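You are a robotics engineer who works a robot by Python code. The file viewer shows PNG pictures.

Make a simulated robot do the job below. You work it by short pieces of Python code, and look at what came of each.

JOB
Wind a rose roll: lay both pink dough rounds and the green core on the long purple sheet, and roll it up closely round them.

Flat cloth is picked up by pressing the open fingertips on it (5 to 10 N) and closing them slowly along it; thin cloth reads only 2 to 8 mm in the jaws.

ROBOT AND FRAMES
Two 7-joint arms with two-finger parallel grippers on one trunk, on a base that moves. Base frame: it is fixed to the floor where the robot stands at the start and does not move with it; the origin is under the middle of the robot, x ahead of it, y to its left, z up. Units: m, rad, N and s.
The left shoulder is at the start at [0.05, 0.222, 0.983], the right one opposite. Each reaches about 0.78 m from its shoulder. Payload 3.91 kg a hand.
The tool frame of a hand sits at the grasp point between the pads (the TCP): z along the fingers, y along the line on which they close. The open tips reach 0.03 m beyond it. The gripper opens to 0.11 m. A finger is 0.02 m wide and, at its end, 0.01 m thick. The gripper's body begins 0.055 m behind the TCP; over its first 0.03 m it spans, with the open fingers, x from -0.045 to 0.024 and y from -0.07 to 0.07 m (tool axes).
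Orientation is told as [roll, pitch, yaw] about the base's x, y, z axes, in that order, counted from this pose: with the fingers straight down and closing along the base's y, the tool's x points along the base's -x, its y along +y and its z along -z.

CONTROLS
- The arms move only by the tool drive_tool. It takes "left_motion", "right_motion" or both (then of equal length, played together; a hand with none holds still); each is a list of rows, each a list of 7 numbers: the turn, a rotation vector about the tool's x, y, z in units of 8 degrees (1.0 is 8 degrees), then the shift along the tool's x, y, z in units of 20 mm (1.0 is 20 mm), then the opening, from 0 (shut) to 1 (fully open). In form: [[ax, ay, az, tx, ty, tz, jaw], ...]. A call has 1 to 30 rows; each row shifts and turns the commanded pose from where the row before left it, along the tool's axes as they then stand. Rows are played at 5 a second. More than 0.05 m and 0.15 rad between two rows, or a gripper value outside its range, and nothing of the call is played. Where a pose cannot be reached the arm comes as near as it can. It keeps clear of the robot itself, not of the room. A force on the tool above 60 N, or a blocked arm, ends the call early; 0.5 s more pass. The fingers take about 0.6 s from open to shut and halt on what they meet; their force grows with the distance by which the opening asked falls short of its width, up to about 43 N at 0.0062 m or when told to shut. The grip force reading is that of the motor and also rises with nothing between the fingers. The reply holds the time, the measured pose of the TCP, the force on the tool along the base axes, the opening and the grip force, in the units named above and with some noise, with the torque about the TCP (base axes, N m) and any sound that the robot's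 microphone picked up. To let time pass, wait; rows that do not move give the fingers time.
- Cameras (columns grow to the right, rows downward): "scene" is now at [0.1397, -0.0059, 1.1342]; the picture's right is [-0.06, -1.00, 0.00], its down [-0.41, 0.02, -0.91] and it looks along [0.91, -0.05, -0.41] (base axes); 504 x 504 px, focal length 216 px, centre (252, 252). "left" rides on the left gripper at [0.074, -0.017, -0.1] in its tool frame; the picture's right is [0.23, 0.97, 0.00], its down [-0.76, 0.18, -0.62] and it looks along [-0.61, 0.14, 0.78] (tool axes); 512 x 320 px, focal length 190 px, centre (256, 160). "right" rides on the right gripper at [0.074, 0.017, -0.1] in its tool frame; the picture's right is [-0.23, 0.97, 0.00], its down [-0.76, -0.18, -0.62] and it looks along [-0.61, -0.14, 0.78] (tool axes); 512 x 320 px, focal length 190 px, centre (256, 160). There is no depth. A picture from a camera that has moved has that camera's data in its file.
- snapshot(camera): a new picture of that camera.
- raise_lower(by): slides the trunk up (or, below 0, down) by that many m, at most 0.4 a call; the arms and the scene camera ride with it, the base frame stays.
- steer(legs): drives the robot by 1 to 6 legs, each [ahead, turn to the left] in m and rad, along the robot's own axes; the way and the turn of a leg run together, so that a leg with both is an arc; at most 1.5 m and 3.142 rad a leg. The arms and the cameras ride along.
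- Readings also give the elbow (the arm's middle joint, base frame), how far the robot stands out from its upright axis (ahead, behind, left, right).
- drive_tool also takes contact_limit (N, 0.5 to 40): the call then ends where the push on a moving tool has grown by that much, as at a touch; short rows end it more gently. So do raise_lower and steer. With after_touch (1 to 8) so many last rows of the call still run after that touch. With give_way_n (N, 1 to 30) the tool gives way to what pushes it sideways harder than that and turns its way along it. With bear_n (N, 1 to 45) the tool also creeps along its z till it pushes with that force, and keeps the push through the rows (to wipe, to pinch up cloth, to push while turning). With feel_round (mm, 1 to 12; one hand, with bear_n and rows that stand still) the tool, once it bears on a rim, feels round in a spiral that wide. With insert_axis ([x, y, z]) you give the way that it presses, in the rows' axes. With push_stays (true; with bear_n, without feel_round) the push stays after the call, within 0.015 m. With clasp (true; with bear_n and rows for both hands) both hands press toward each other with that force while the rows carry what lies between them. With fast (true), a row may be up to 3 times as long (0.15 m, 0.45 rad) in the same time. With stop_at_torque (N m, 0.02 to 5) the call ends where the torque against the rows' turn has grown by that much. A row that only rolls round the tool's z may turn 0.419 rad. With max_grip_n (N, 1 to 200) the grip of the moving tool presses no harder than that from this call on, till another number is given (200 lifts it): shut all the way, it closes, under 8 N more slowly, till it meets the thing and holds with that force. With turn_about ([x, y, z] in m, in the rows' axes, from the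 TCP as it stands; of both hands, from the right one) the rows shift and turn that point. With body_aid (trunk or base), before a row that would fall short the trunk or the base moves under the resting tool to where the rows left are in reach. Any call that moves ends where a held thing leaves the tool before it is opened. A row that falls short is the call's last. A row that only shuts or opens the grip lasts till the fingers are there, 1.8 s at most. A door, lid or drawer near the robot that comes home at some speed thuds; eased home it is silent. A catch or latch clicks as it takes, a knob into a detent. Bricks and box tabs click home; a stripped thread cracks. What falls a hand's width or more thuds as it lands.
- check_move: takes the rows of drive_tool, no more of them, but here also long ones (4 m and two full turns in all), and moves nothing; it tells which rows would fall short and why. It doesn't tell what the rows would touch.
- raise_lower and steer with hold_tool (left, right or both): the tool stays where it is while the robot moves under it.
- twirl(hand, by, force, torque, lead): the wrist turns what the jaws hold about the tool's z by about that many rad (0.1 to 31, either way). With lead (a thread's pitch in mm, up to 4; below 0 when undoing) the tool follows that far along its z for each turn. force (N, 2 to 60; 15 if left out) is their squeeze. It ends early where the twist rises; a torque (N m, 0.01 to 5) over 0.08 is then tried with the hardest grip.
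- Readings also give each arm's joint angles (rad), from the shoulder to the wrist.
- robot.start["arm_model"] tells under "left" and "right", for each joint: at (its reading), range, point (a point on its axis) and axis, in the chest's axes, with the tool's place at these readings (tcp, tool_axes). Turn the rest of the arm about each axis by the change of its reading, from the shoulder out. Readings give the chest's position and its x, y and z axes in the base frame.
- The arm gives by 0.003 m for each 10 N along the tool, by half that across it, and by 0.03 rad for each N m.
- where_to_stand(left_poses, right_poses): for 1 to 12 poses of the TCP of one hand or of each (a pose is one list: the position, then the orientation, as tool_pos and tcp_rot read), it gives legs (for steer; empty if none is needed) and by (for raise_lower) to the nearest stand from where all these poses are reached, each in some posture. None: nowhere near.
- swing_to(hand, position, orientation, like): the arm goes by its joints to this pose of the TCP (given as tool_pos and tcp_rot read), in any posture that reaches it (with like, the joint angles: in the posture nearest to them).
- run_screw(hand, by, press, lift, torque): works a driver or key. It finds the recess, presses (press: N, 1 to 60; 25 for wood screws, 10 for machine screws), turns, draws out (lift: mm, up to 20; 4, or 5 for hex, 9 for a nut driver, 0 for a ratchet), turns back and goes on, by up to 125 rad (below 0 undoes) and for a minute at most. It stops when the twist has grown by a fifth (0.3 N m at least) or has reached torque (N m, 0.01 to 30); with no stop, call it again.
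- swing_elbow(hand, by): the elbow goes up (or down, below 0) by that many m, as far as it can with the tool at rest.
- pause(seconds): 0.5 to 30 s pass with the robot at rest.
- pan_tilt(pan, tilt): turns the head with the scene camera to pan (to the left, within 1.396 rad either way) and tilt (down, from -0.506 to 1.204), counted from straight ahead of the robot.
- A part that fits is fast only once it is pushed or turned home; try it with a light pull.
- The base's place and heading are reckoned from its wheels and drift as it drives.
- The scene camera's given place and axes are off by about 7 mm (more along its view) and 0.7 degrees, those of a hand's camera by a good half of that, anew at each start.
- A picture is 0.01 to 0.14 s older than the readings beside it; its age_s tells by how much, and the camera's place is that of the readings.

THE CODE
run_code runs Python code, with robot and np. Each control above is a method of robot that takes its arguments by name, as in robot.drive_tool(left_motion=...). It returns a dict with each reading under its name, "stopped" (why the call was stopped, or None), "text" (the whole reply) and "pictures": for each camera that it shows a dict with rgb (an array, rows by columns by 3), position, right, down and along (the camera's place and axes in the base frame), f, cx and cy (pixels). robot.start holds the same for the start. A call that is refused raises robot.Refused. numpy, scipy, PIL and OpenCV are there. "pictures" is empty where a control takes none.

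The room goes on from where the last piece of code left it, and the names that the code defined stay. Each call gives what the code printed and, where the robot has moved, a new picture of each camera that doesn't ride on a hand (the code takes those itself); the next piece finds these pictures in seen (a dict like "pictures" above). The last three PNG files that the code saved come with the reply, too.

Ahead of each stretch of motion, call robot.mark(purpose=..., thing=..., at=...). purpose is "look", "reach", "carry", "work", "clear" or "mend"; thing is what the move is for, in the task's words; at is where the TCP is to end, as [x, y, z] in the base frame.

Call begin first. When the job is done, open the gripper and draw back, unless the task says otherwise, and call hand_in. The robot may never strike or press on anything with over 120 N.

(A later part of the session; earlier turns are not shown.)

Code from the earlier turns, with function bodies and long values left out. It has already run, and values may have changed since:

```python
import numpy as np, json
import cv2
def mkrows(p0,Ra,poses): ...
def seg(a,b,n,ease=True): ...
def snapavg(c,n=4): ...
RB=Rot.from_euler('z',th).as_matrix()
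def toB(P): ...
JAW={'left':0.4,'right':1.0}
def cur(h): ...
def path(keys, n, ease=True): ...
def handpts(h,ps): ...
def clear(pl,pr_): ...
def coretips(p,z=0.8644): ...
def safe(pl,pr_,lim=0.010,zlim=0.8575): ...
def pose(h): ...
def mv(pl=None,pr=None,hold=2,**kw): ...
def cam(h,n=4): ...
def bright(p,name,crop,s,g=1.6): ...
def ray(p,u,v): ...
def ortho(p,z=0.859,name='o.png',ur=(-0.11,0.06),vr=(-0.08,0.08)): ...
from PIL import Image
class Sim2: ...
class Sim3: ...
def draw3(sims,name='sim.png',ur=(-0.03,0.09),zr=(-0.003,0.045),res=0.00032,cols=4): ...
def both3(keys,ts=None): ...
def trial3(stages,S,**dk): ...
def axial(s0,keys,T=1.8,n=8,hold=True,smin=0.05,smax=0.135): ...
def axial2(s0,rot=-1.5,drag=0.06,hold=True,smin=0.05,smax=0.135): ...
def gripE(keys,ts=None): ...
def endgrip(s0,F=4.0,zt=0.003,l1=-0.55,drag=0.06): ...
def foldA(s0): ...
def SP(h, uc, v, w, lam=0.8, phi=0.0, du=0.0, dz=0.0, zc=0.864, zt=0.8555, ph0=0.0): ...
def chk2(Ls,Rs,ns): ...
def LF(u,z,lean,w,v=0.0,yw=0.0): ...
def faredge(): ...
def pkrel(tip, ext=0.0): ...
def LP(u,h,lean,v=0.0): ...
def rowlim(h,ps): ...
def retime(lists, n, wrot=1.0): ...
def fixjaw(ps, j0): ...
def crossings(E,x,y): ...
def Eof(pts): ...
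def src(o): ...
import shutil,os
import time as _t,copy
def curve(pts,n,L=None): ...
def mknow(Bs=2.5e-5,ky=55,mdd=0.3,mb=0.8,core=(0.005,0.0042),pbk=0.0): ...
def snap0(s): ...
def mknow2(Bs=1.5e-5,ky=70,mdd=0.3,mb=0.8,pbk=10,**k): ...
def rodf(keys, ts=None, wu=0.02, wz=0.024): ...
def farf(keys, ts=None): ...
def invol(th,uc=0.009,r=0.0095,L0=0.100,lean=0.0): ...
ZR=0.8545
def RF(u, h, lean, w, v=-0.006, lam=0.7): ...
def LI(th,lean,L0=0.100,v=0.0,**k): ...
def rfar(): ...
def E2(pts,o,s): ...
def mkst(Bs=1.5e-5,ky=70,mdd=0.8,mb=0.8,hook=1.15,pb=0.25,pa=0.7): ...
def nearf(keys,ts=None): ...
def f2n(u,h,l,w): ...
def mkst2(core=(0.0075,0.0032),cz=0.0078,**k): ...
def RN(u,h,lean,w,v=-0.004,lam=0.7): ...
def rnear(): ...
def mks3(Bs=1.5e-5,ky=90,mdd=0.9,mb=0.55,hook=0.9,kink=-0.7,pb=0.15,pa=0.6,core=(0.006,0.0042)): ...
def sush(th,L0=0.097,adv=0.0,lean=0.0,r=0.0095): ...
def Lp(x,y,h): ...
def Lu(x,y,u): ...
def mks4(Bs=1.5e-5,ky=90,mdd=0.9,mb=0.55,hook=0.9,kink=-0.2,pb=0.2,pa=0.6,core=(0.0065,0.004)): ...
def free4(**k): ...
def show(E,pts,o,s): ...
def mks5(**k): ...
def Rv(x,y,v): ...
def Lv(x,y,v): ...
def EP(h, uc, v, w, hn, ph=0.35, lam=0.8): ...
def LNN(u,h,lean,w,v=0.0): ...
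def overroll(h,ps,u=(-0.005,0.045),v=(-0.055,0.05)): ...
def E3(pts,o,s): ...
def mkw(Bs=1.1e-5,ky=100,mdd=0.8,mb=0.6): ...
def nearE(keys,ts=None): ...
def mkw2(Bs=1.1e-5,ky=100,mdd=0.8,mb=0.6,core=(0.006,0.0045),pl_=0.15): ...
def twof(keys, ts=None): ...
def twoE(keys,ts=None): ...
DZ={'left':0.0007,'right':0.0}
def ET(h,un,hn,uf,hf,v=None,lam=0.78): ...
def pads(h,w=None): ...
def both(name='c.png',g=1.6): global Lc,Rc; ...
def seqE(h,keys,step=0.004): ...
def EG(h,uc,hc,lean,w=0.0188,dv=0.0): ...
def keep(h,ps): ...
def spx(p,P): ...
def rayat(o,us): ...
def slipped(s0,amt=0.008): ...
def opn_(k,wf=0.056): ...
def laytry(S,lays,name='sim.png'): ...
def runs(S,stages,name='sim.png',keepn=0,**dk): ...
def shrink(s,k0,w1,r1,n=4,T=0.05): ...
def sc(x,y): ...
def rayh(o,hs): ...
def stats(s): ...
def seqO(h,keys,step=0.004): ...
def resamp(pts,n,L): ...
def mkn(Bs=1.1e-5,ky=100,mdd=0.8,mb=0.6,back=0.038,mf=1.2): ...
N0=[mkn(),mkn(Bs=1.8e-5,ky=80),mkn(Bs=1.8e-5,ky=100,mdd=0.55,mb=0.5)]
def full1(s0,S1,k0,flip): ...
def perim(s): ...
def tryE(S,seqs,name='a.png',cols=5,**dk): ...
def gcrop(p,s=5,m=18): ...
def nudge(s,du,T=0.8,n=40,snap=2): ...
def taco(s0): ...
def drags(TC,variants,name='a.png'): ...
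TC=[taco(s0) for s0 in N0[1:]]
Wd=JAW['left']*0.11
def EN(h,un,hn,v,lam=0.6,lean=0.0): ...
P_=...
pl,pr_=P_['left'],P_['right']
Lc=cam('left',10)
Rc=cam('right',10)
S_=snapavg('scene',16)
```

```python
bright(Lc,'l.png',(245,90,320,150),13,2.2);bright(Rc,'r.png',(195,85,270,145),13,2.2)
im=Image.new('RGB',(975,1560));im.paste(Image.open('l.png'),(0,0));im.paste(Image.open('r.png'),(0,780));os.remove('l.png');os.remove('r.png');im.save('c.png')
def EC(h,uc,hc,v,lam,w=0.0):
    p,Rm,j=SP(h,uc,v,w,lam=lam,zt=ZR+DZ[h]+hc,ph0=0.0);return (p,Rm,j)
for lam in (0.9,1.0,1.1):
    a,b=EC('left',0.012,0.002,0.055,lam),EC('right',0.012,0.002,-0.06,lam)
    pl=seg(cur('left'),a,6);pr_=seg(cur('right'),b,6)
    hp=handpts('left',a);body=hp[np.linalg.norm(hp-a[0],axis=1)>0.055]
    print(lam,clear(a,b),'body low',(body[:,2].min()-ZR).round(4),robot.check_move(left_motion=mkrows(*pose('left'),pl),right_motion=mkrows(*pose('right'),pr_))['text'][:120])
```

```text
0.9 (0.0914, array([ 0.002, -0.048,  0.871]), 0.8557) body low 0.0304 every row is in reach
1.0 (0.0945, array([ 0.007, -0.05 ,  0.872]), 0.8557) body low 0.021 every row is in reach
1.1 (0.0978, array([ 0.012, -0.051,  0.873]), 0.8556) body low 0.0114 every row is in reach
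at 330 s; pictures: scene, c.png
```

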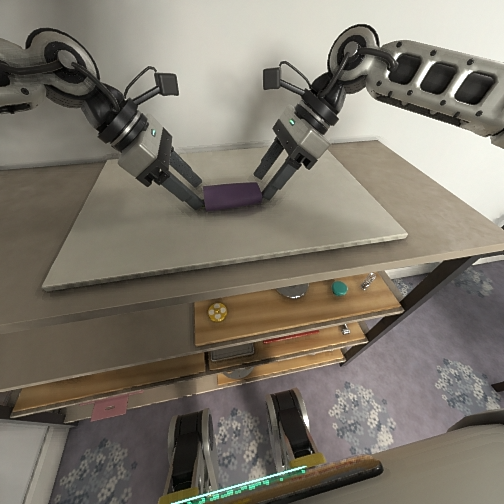

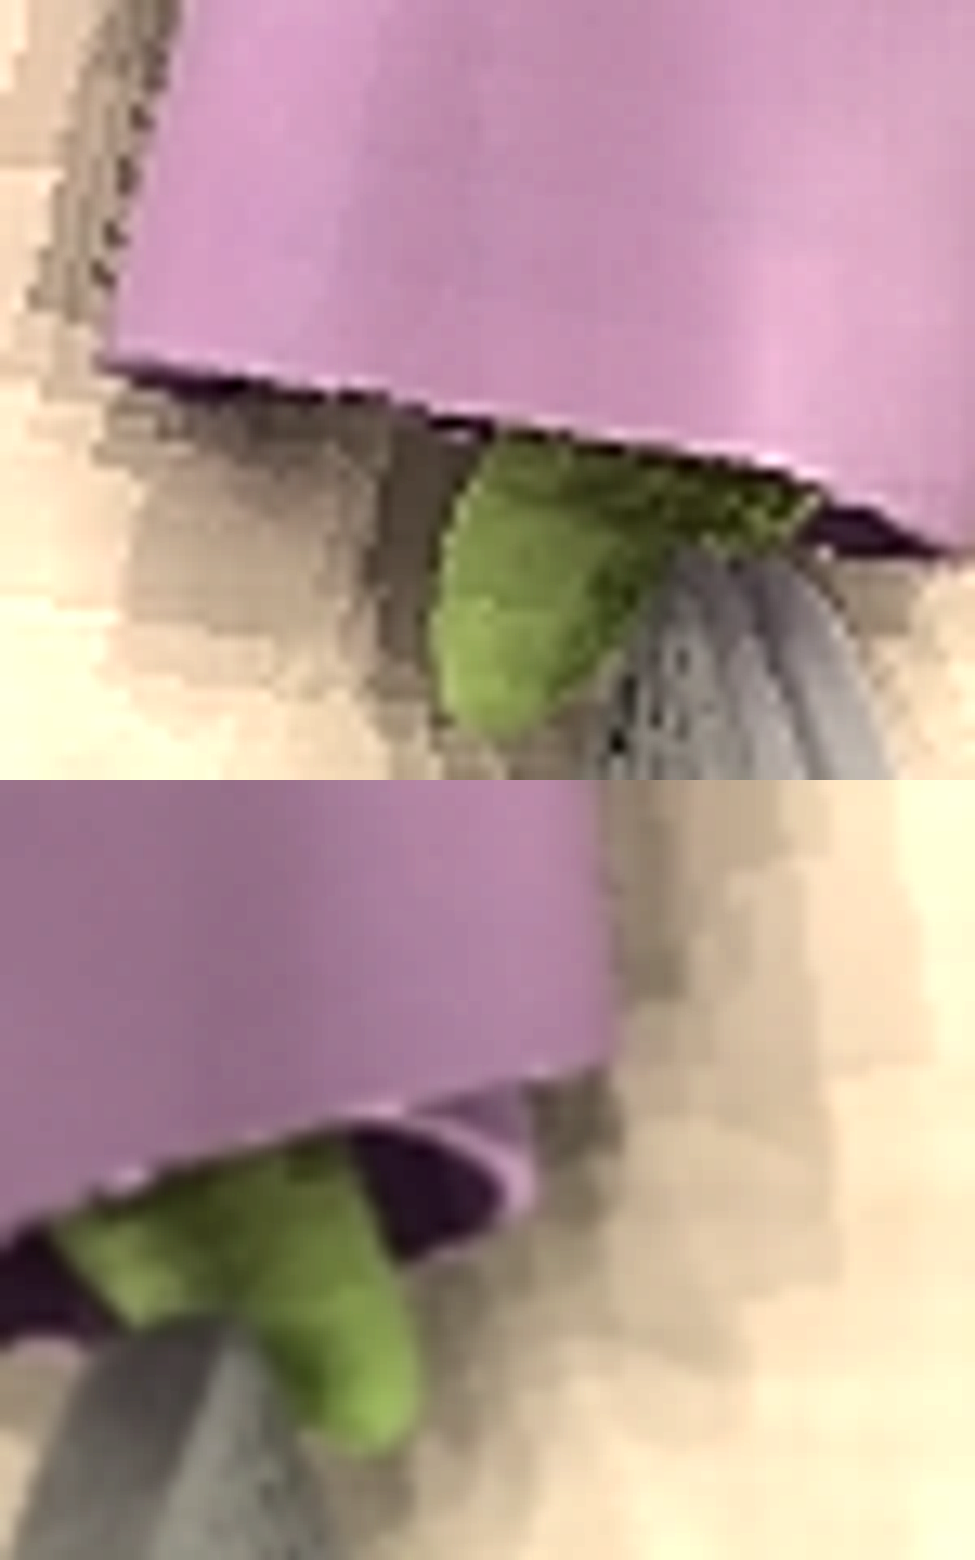

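```python
def EW(h,un,hn,v,lam,w): 
    p,Rm,j=SP(h,un+w/2,v,w,lam=lam,zt=ZR+DZ[h]+hn,ph0=0.0);return (p,Rm,j)
P_={}
for h,sg,vt,u0 in (('left',1,0.060,0.006),('right',-1,0.064,0.008)):
    ks_=[cur(h),EW(h,u0-0.003,0.004,sg*(vt+0.019),0.70,0.050),EW(h,u0,0.004,sg*(vt+0.021),0.92,0.018),EW(h,0.011,0.0018,sg*(vt+0.011),1.05,0.0)]
    a=fixjaw(path(ks_,10),JAW[h]);b=seg(ks_[-1],EW(h,0.012 if sg>0 else 0.011,0.0025,sg*(vt-0.004),1.05,0.0),7,ease=False)
    P_[h]=a+b
pl,pr_=P_['left'],P_['right']
print(rowlim('left',pl),rowlim('right',pr_),[round(float(p[2])*0.11,4) for p in pl])
for h in P_: print(h,[(toB(p+Rm@np.array([0.01,(1 if h=='left' else -1)*j*0.055,0.03]))-[0,0,ZR]).round(4).tolist() for p,Rm,j in P_[h][1::2]])
safe(pl,pr_,0.02,0.8545)
robot.mark(purpose='mend',thing='green core: press its protruding tips into the roll',at=[float(x) for x in pr_[-1][0]])
r=mv(pl,pr_,2)
Lc=cam('left',10);Rc=cam('right',10)
ortho(Lc,ZR+0.012,'a.png',ur=(-0.04,0.06),vr=(-0.08,0.08));ortho(Rc,ZR+0.012,'b.png',ur=(-0.04,0.06),vr=(-0.08,0.08))
both(g=2.0)
```

```text
(np.float64(0.074), np.float64(0.0064)) (np.float64(0.072), np.float64(0.0057)) [0.0612, 0.0579, 0.0539, 0.0484, 0.0394, 0.0283, 0.0183, 0.0103, 0.0041, 0.0, 0.0, 0.0, 0.0, 0.0, 0.0, 0.0, 0.0]
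left [[0.0041, 0.0564, 0.0148], [0.0028, 0.0651, 0.0173], [0.0039, 0.0691, 0.0192], [0.008, 0.0676, 0.0198], [0.011, 0.0615, 0.019], [0.0113, 0.0573, 0.0192], [0.0116, 0.053, 0.0194], [0.0119, 0.0487, 0.0196]]
right [[0.006, -0.0624, 0.0143], [0.005, -0.0698, 0.0169], [0.0069, -0.0737, 0.0187], [0.0092, -0.0711, 0.0191], [0.011, -0.0655, 0.0183], [0.011, -0.0613, 0.0185], [0.011, -0.057, 0.0187], [0.011, -0.0527, 0.0189]]
clearance 0.0971 lowest 0.8554 every row is in reach
t 334.2 stopped None
left residual [ 0.0007 -0.     -0.0003]
left F [-0.08  0.4   0.65] w 0.0
right residual [-0.0003  0.      0.0017]
right F [ 0.1 -0.2  0.2] w 0.0
pad edge [0.0122 0.0515 0.8654] tipL [0.0122 0.0515 0.8654] tipR [ 0.0109 -0.0555  0.8654]
at 335 s; pictures: scene, a.png, b.png, c.png
```

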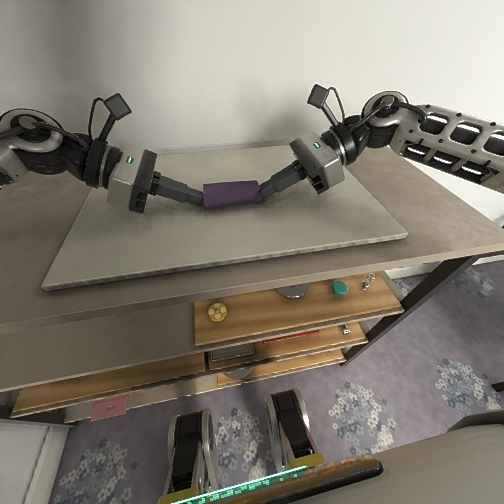

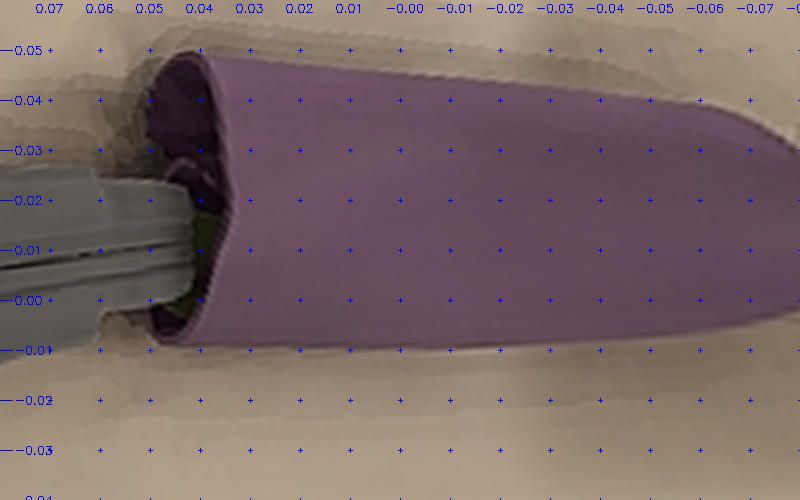

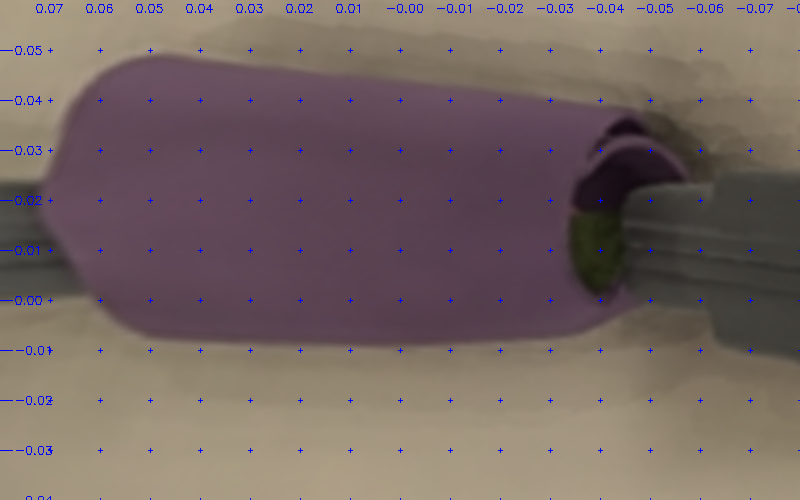

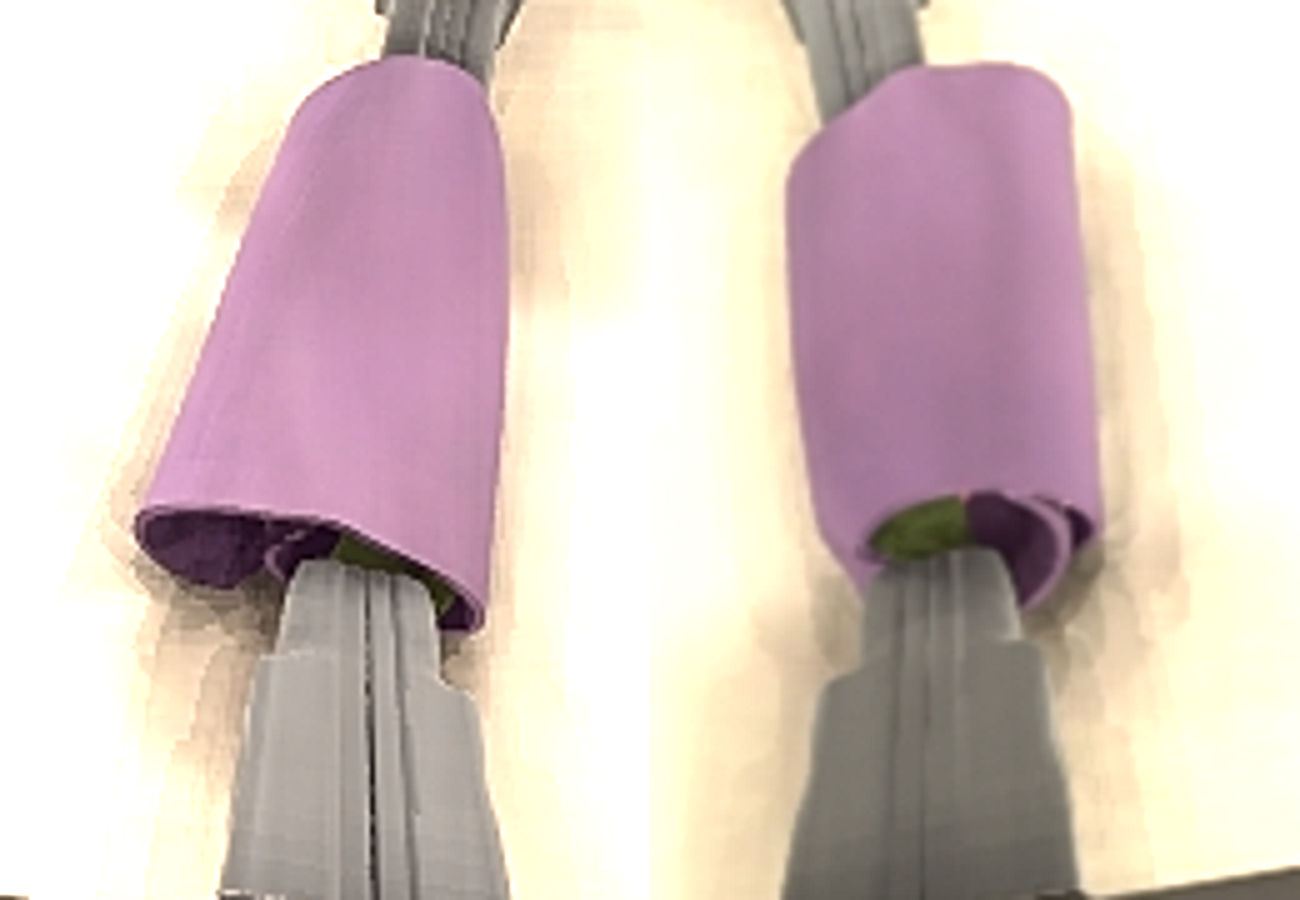

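```python
Lc=cam('left',24);Rc=cam('right',24)
def gam(p,crop,s,g=0.55,k=1.0):
    a=np.array(p['rgb'],float)[crop[1]:crop[3],crop[0]:crop[2]];a=np.clip(k*(a/160.),0,1)**g*255
    return Image.fromarray(cv2.resize(a,None,fx=s,fy=s,interpolation=cv2.INTER_CUBIC).clip(0,255).astype(np.uint8))
im=Image.new('RGB',(1280,1400));im.paste(gam(Lc,(207,100,287,143),16),(0,0));im.paste(gam(Rc,(218,93,298,136),16),(0,700));im.save('c.png')
S_=snapavg('scene',16);bright(S_,'s.png',(182,165,278,228),13,2.0)
```

```text
at 341 s; pictures: c.png, s.png
```

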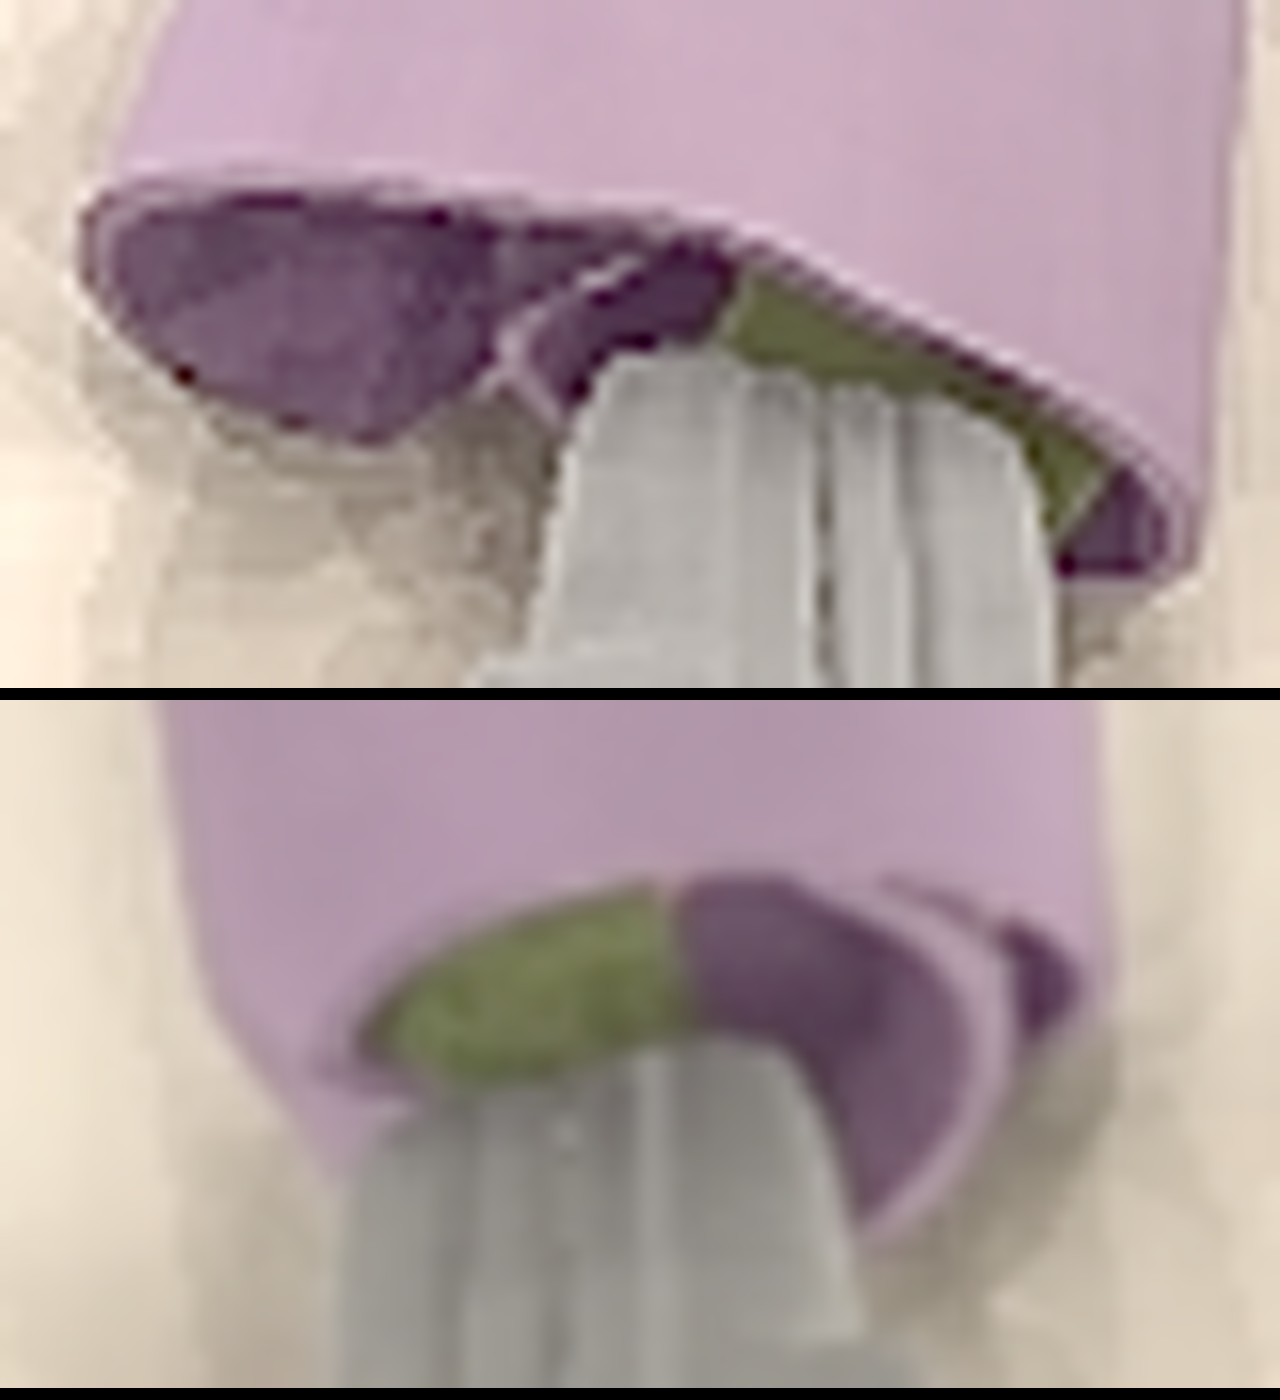

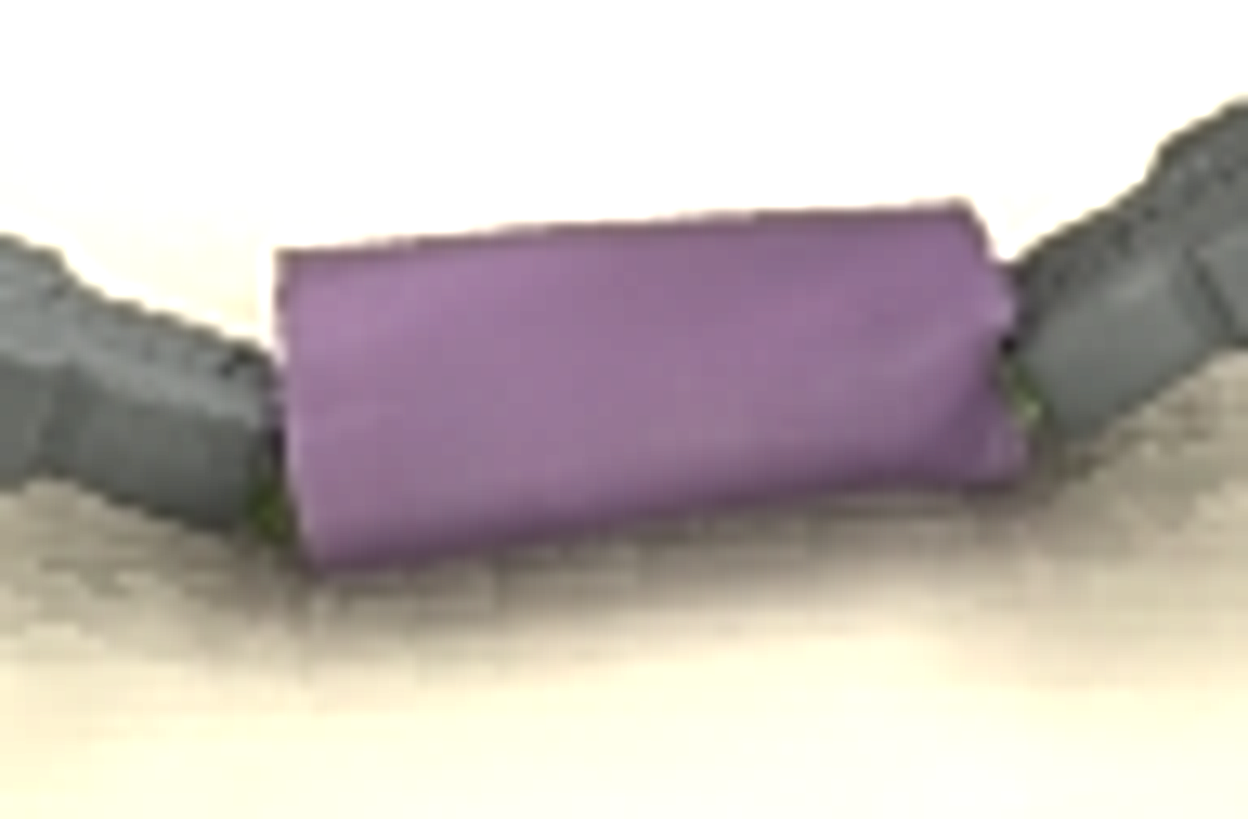

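```python
Lo,Ro=Lc,Rc
both(g=1.5)
for a,b in ((Lo,Lc),(Ro,Rc)):
    d=np.abs(np.array(a['rgb'],float)-np.array(b['rgb'],float)).mean(2)[10:145,200:300];print(d.mean().round(2),(d>15).sum())
im=Image.new('RGB',(1280,1000));im.paste(gam(Lc,(220,10,300,40),16),(0,0));im.paste(gam(Rc,(210,5,290,35),16),(0,500));im.save('d.png')
```

```text
4.01 60
4.05 0
at 344 s; pictures: c.png, d.png
```

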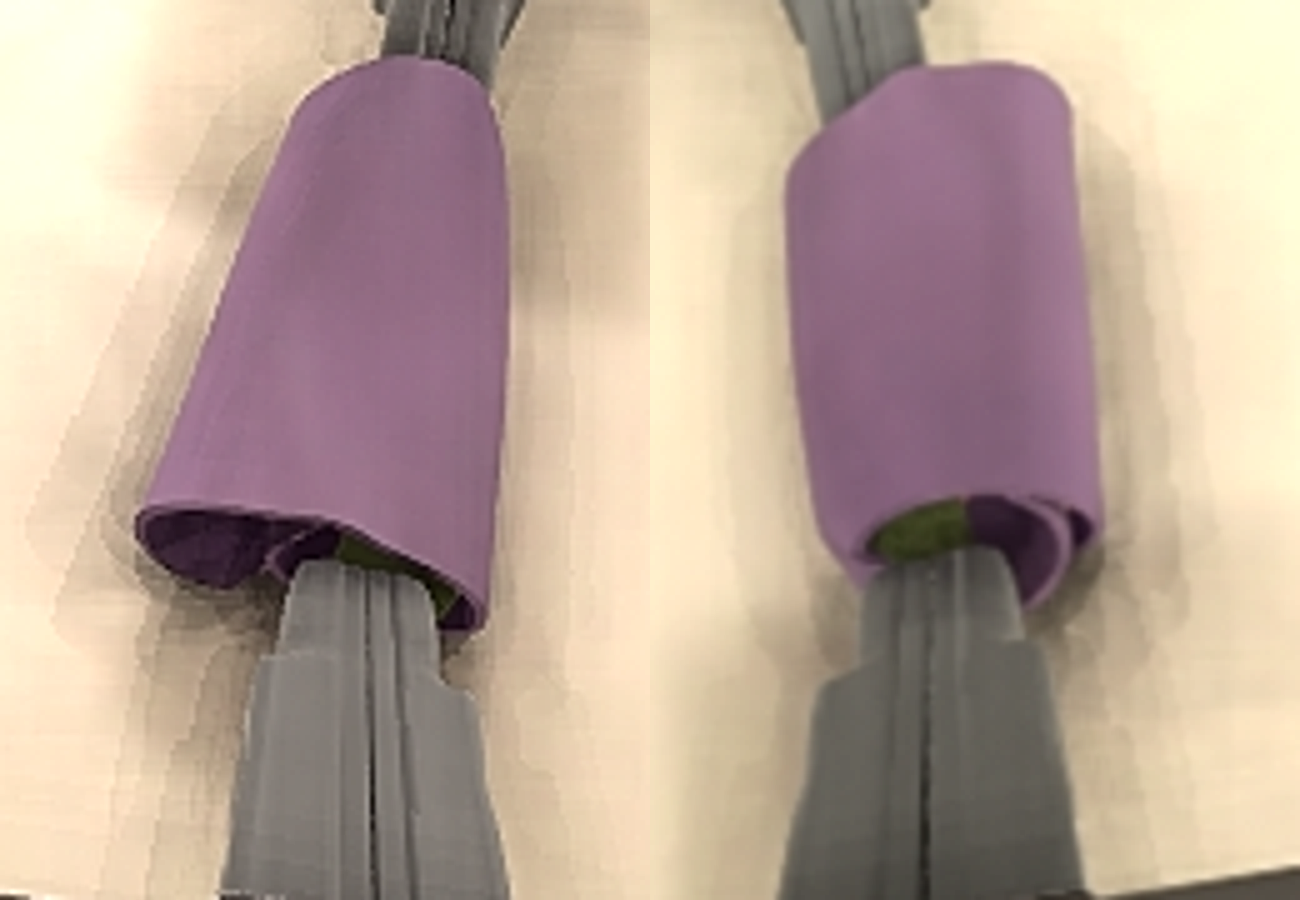

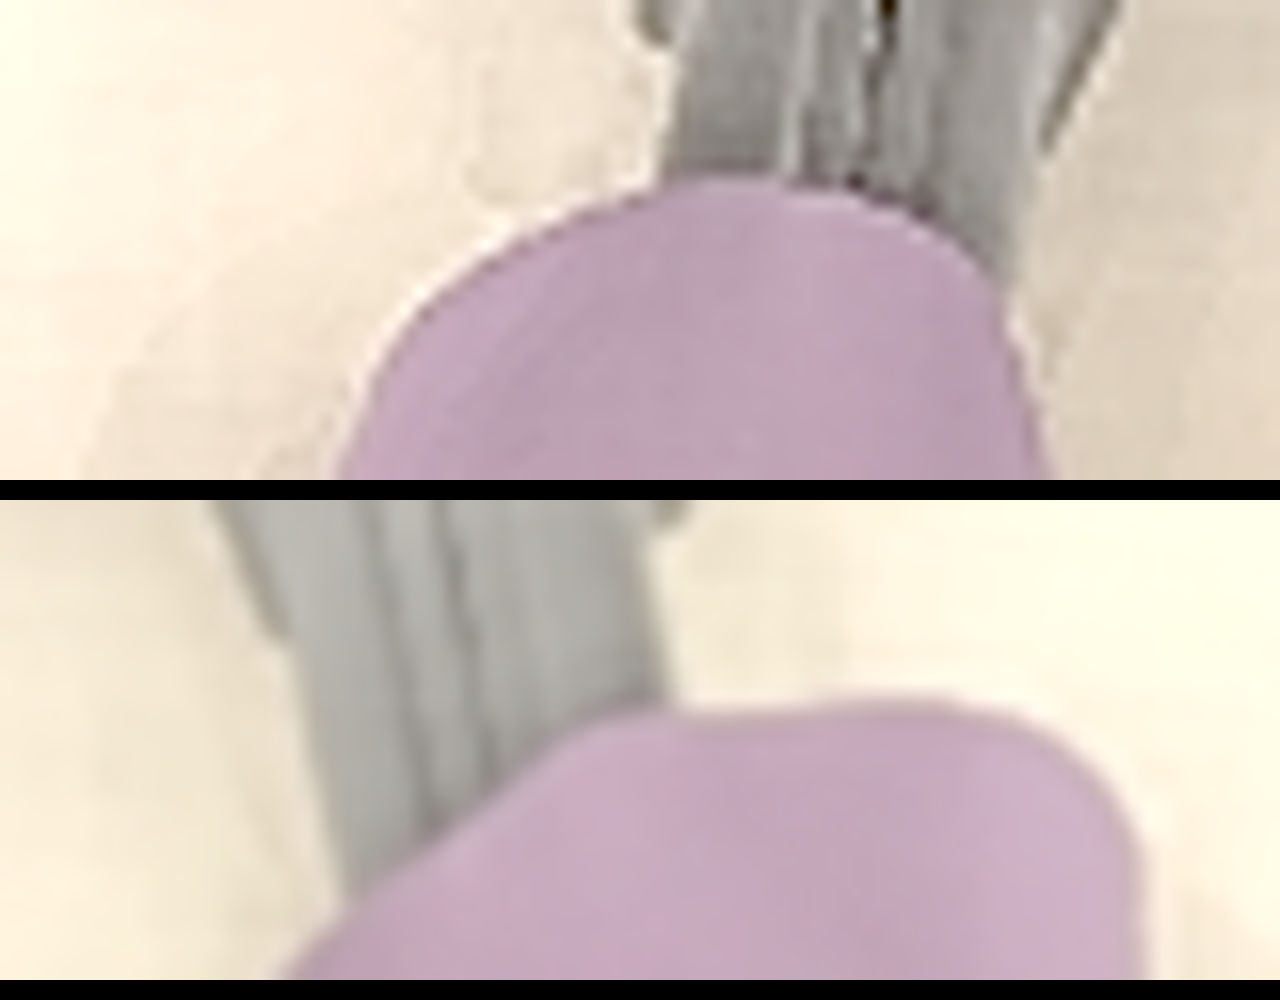

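```python
def onv(p,x,y,v):
    o,d=ray(p,x,y);o=toB(o);d=d@RB;q=o+d*(v-o[1])/d[1];return (round(float(q[0]),4),round(float(q[2]-ZR),4))
def onh(p,x,y,h):
    o,d=ray(p,x,y);o=toB(o);d=d@RB;q=o+d*(h+ZR-o[2])/d[2];return (round(float(q[0]),4),round(float(q[1]),4))
Lp=lambda x,y:(Lo,207+x/16,100+y/16);Rp=lambda x,y:(Ro,218+x/16,93+(y-700)/16)
E=E3([(100,260),(110,205),(160,180),(260,172),(400,183),(540,203),(660,218),(740,235),(830,280),(950,335),(1060,395),(1140,450),(1185,520)],(207,100),16)
Lc_,Rc_=Lc,Rc;Lc=Lo
print('left outer edge');show(E,[(290,470),(350,405),(430,340),(520,270),(600,215),(650,203),(750,210),(870,202),(980,208),(1070,250),(1125,320)],(210,5),16)
E=E3([(350,440),(385,360),(430,305),(520,240),(620,200),(740,175),(850,185),(930,220),(990,285),(1020,360)],(220,10),16);Rc=Ro
print('right outer edge');show(E,[(330,370),(370,300),(440,235),(530,195),(650,170),(780,160),(880,170),(980,205),(1060,245),(1095,295)],(218,93),16)
Lc,Rc=Lc_,Rc_
print('left outer low',[onv(*Lp(*q),0.046) for q in [(95,260),(130,330),(190,385),(270,420),(370,445)]],'tail corner',onh(*Lp(370,445),0.001),onh(*Lp(480,385),0.001))
for v in (0.036,0.040,0.044): print('left inner v',v,[onv(*Lp(*q),v) for q in [(550,420),(505,360),(520,320),(580,285),(640,260)]])
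print('left front',[onv(*Lp(*q),0.046) for q in [(1185,520),(1170,575),(1080,590)]])
for v in (-0.052,-0.055): print('right inner',v,[onv(*Rp(*q),v) for q in [(875,1240),(950,1170),(995,1060),(975,970),(900,910),(820,880)]])
print('right outer',[onv(*Rp(*q),-0.046) for q in [(1030,1055),(1090,1000),(1070,940),(980,900)]])
print('right core top',[(onv(*Rp(*q),-0.046),onv(*Rp(*q),-0.040)) for q in [(380,1020),(450,950),(560,905),(650,890),(680,1000)]])
```

```text
left outer edge
(290, 470) [(-0.0009, 0.0459, 0.0201)]
(350, 405) [(0.0037, 0.046, 0.0227)]
(430, 340) [(0.0092, 0.0459, 0.0249)]
(520, 270) [(0.0151, 0.046, 0.0271)]
(600, 215) [(0.0202, 0.0461, 0.0287)]
(650, 203) [(0.023, 0.046, 0.0285)]
(750, 210) [(0.0282, 0.0455, 0.027)]
(870, 202) [(0.0348, 0.0453, 0.0257)]
(980, 208) [(0.0408, 0.045, 0.0239)]
(1070, 250) [(0.0455, 0.0444, 0.0207)]
(1125, 320) [(0.0482, 0.0457, 0.015)]
right outer edge
(330, 370) [(0.0035, -0.0544, 0.0299)]
(370, 300) [(0.0062, -0.0534, 0.0327)]
(440, 235) [(0.0099, -0.0527, 0.035)]
(530, 195) [(0.014, -0.0523, 0.0357)]
(650, 170) [(0.019, -0.052, 0.0351)]
(780, 160) [(0.0242, -0.0515, 0.0333)]
(880, 170) [(0.0283, -0.0514, 0.031)]
(980, 205) [(0.0322, -0.0519, 0.0278)]
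(1060, 245) [(0.0354, -0.0521, 0.0241)]
(1095, 295) [(0.0365, -0.0536, 0.0218)]
left outer low [(0.0483, 0.0153), (0.0466, 0.0098), (0.0436, 0.0058), (0.0393, 0.0041), (0.034, 0.0037)] tail corner (0.0341, 0.0444) (0.029, 0.0393)
left inner v 0.036 [(0.0247, -0.0062), (0.0279, -0.0011), (0.0275, 0.003), (0.0248, 0.0075), (0.0221, 0.0109)]
left inner v 0.04 [(0.0249, 0.0002), (0.0279, 0.0051), (0.0276, 0.009), (0.025, 0.0133), (0.0224, 0.0165)]
left inner v 0.044 [(0.0251, 0.0066), (0.028, 0.0112), (0.0277, 0.0151), (0.0252, 0.0191), (0.0227, 0.0222)]
left front [(-0.0077, 0.0132), (-0.0087, 0.0076), (-0.0047, 0.0042)]
right inner -0.052 [(0.0245, 0.0028), (0.0289, 0.0077), (0.0318, 0.0162), (0.0315, 0.0234), (0.0288, 0.0288), (0.0257, 0.032)]
right inner -0.055 [(0.0247, 0.0077), (0.0288, 0.0125), (0.0317, 0.0207), (0.0314, 0.0276), (0.0287, 0.0328), (0.0258, 0.0359)]
right outer [(0.0338, 0.007), (0.037, 0.0105), (0.0363, 0.0157), (0.0325, 0.0202)]
right core top [((0.0041, 0.0214), (0.0024, 0.0134)), ((0.0085, 0.0253), (0.0071, 0.0175)), ((0.014, 0.0266), (0.013, 0.019)), ((0.018, 0.0262), (0.0173, 0.0186)), ((0.0179, 0.0178), (0.0172, 0.0095))]
at 344 s; pictures: none, as the robot has not moved
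```

```python
def mkl(Bs=1.8e-5,ky=85,mdd=0.8,mb=0.55,d=0.0,mf=1.2,curl=0.55):
    s=Sim3(Bs=Bs,ky=ky,mdd=mdd,mb=mb,mf=mf,cores=((0.004,0.0062),(0.0005,0.0082)))
    Pp,L=resamp([(0.008+d,0.001),(0.02+d,0.001),(0.031+d,0.001),(0.039+d,0.005),(0.0425+d,0.014),(0.037+d,0.0245),(0.024+d/2,0.030),(0.010,0.029),(-0.002,0.023),(-0.008,0.013),(-0.005,0.0045),(0.004,0.002),(0.016,0.0035),(0.025,0.0065),(0.029,0.014),(0.0255,0.022),(0.016,0.0255),(0.004,0.0225)],63,0.1875)
    Pb,_=resamp([(0.024+d,0.0028),(0.031+d,0.003),(0.038+d,0.0065),(0.0407+d,0.014),(0.0357+d,0.0233),(0.0237+d/2,0.0282),(0.0104,0.0272),(-0.0008,0.0217),(-0.0058,0.014)],26,0.078)
    Pa,_=resamp([(0.005,0.0225),(-0.0003,0.019),(-0.0042,0.0125),(-0.0032,0.0062),(0.004,0.0038),(0.0158,0.0053),(0.024,0.008),(0.0272,0.014),(0.0243,0.0207),(0.016,0.0237)],26,0.078)
    e=s.cp[0];s.X=np.r_[Pp,Pb,Pa,Pp[e]+[s.OFF,0]];s.l0=np.linalg.norm(s.X[s.sg+1]-s.X[s.sg],axis=1);th=Sim2.angles(s);s.th0=th
    b=s.bn;idx=np.where(s.id[b]==3,b-115+e[0],b);sh=(s.id[b]==0)|(s.id[b]==3)
    s.tp=th*0.15;m=s.id[b]==2;s.tp[m]=th[m]*0.5;m=sh&(idx>48);s.tp[m]=th[m]*curl
    s.cz=np.array([0.008+0.012j,s.OFF+0.009+0.012j]);s.ca=0.05;s.snaps=[];s.run(lambda x:[],0.6,1);return s
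t0=_t.time();M0=[mkl(),mkl(d=0.004,curl=0.7),mkl(mdd=0.55,curl=0.4)]
for s in M0: print(perim(s),stats(s),s.l0[:62].sum().round(4),s.cz[0].round(4))
draw3(M0,ur=(-0.03,0.07),zr=(-0.003,0.04),res=0.00025,cols=1);print(_t.time()-t0)
```

```text
0.1309 (515, np.float64(0.0496), np.float64(0.032), np.float64(0.0332), np.float64(0.0209), array([0.008 , 0.0008])) 0.1872 (0.0092+0.0113j)
0.1386 (478, np.float64(0.054), np.float64(0.031), np.float64(0.0373), np.float64(0.0223), array([0.012 , 0.0007])) 0.1872 (0.0082+0.0107j)
0.131 (508, np.float64(0.0492), np.float64(0.0327), np.float64(0.0336), np.float64(0.0214), array([0.008 , 0.0008])) 0.1872 (0.0092+0.0114j)
6.524598836898804
at 344 s; pictures: sim.png
```

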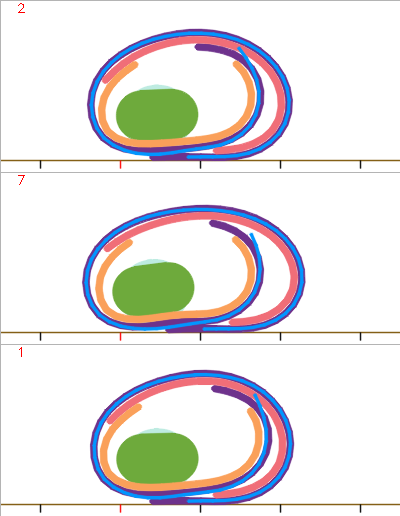

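```python
def setcurl(s0,extra):
    s=copy.deepcopy(s0);e=s.cp[0];b=s.bn;idx=np.where(s.id[b]==3,b-115+e[0],b);sh=(s.id[b]==0)|(s.id[b]==3)
    th=Sim2.angles(s);sg=np.sign(th[sh&(idx==20)][0]);m=sh&(idx>=48)&(idx<=53);s.tp[m]=sg*extra
    ia=b-89;m=(s.id[b]==2)&(ia>=16)&(ia<=21);s.tp[m]=sg*extra;s.snaps=[];s.run(lambda x:[],0.5,1);return s
M1=[setcurl(M0[0],0.3),setcurl(M0[1],0.4),setcurl(M0[2],0.3)]
def cyc(s0,PIN,k0,w,lay,opn,ns=(4,4,2)):
    s=copy.deepcopy(s0);s.snaps=s.snaps[-1:];s.run(twoE(PIN),1.2,ns[0]-1);shrink(s,k0,w,0.0072)
    s.run(gripE([k0[:3]+(w,)]+[k+(w,) for k in lay]),1.6,ns[1]);u,h,l=lay[-1]
    c_=(u-w/2*np.cos(l),h-w/2*np.sin(l),u+w/2*np.cos(l),h+w/2*np.sin(l))
    s.run(twoE([c_]+[tuple(np.array(c_)+o) for o in opn]),0.8,1);s.run(lambda x:[],0.5,1)
    st=stats(s);print('perim',perim(s0),'->',perim(s),'turns',st[0],'w',float(st[1]),'top',float(st[2]),'rmax',float(st[3]),'tip',st[5]);return s
PIN=[(-0.022,0.012,0.040,0.030),(-0.020,0.004,0.037,0.016),(-0.015,0.002,0.032,0.0055),(-0.004,0.003,0.029,0.005),(0.004,0.004,0.027,0.005)]
k0=(0.0155,0.0045,0.04,0.023)
lay=[(0.016,0.024,-0.3),(0.032,0.026,-0.6),(0.048,0.018,-0.6),(0.055,0.009,-0.45)]
opn=[(-0.012,0.003,0.002,0),(-0.026,0.004,0.012,0.001)]
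t0=_t.time();R_=[cyc(s,PIN,k0,0.019,lay,opn) for s in M1]
draw3(R_,'a.png',ur=(-0.03,0.095),zr=(-0.003,0.065),res=0.00042,cols=5);print(_t.time()-t0)
```

```text
perim 0.131 -> 0.1239 turns 614 w 0.044 top 0.0331 rmax 0.0262 tip [0.029  0.0009]
perim 0.1386 -> 0.121 turns 661 w 0.0456 top 0.0352 rmax 0.0321 tip [0.0122 0.0009]
perim 0.131 -> 0.122 turns 620 w 0.0427 top 0.0341 rmax 0.0253 tip [0.0331 0.0009]
50.982845306396484
at 344 s; pictures: a.png
```

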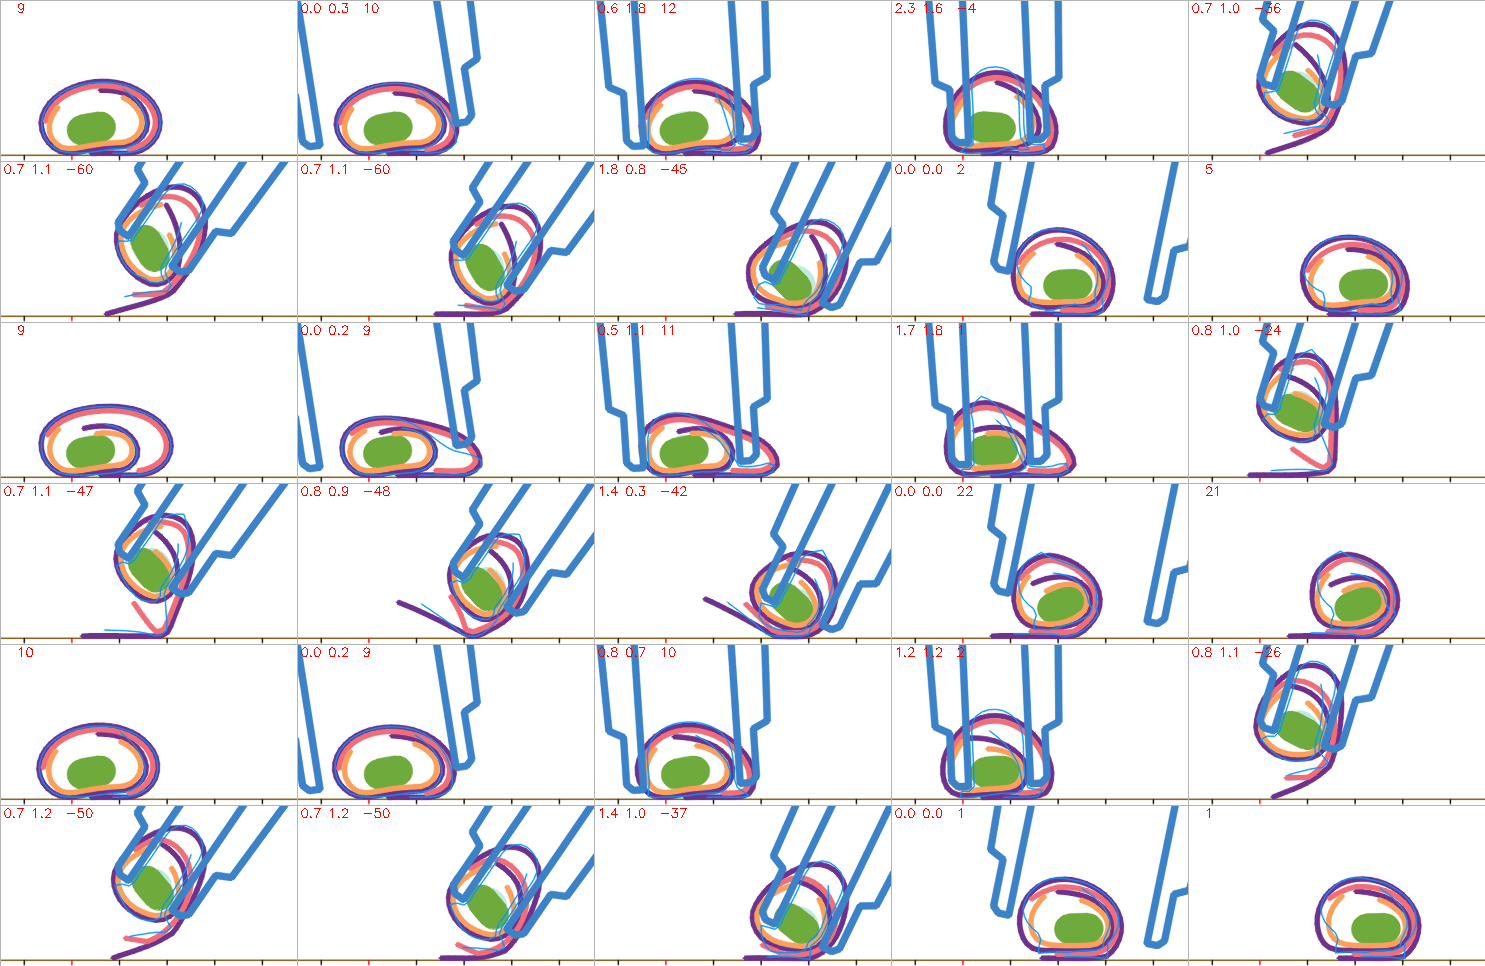

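```python
PIN2=[(-0.022,0.012,0.040,0.032),(-0.016,0.003,0.037,0.021),(-0.002,0.003,0.034,0.017),(0.002,0.004,0.031,0.005),(0.004,0.004,0.027,0.005)]
lay2=[(0.014,0.024,-0.25),(0.028,0.026,-0.5),(0.042,0.018,-0.5),(0.047,0.009,-0.35)]
t0=_t.time();R2_=[cyc(s,PIN2,k0,0.019,lay2,opn) for s in M1]
draw3(R2_,'a.png',ur=(-0.03,0.095),zr=(-0.003,0.065),res=0.00042,cols=5);print(_t.time()-t0)
```

```text
perim 0.131 -> 0.1272 turns 597 w 0.0433 top 0.0364 rmax 0.0258 tip [0.0211 0.0009]
perim 0.1386 -> 0.155 turns 485 w 0.0898 top 0.0278 rmax 0.0676 tip [0.0036 0.004 ]
perim 0.131 -> 0.1272 turns 593 w 0.0433 top 0.0363 rmax 0.0255 tip [0.0215 0.0009]
47.890411615371704
at 344 s; pictures: a.png
```

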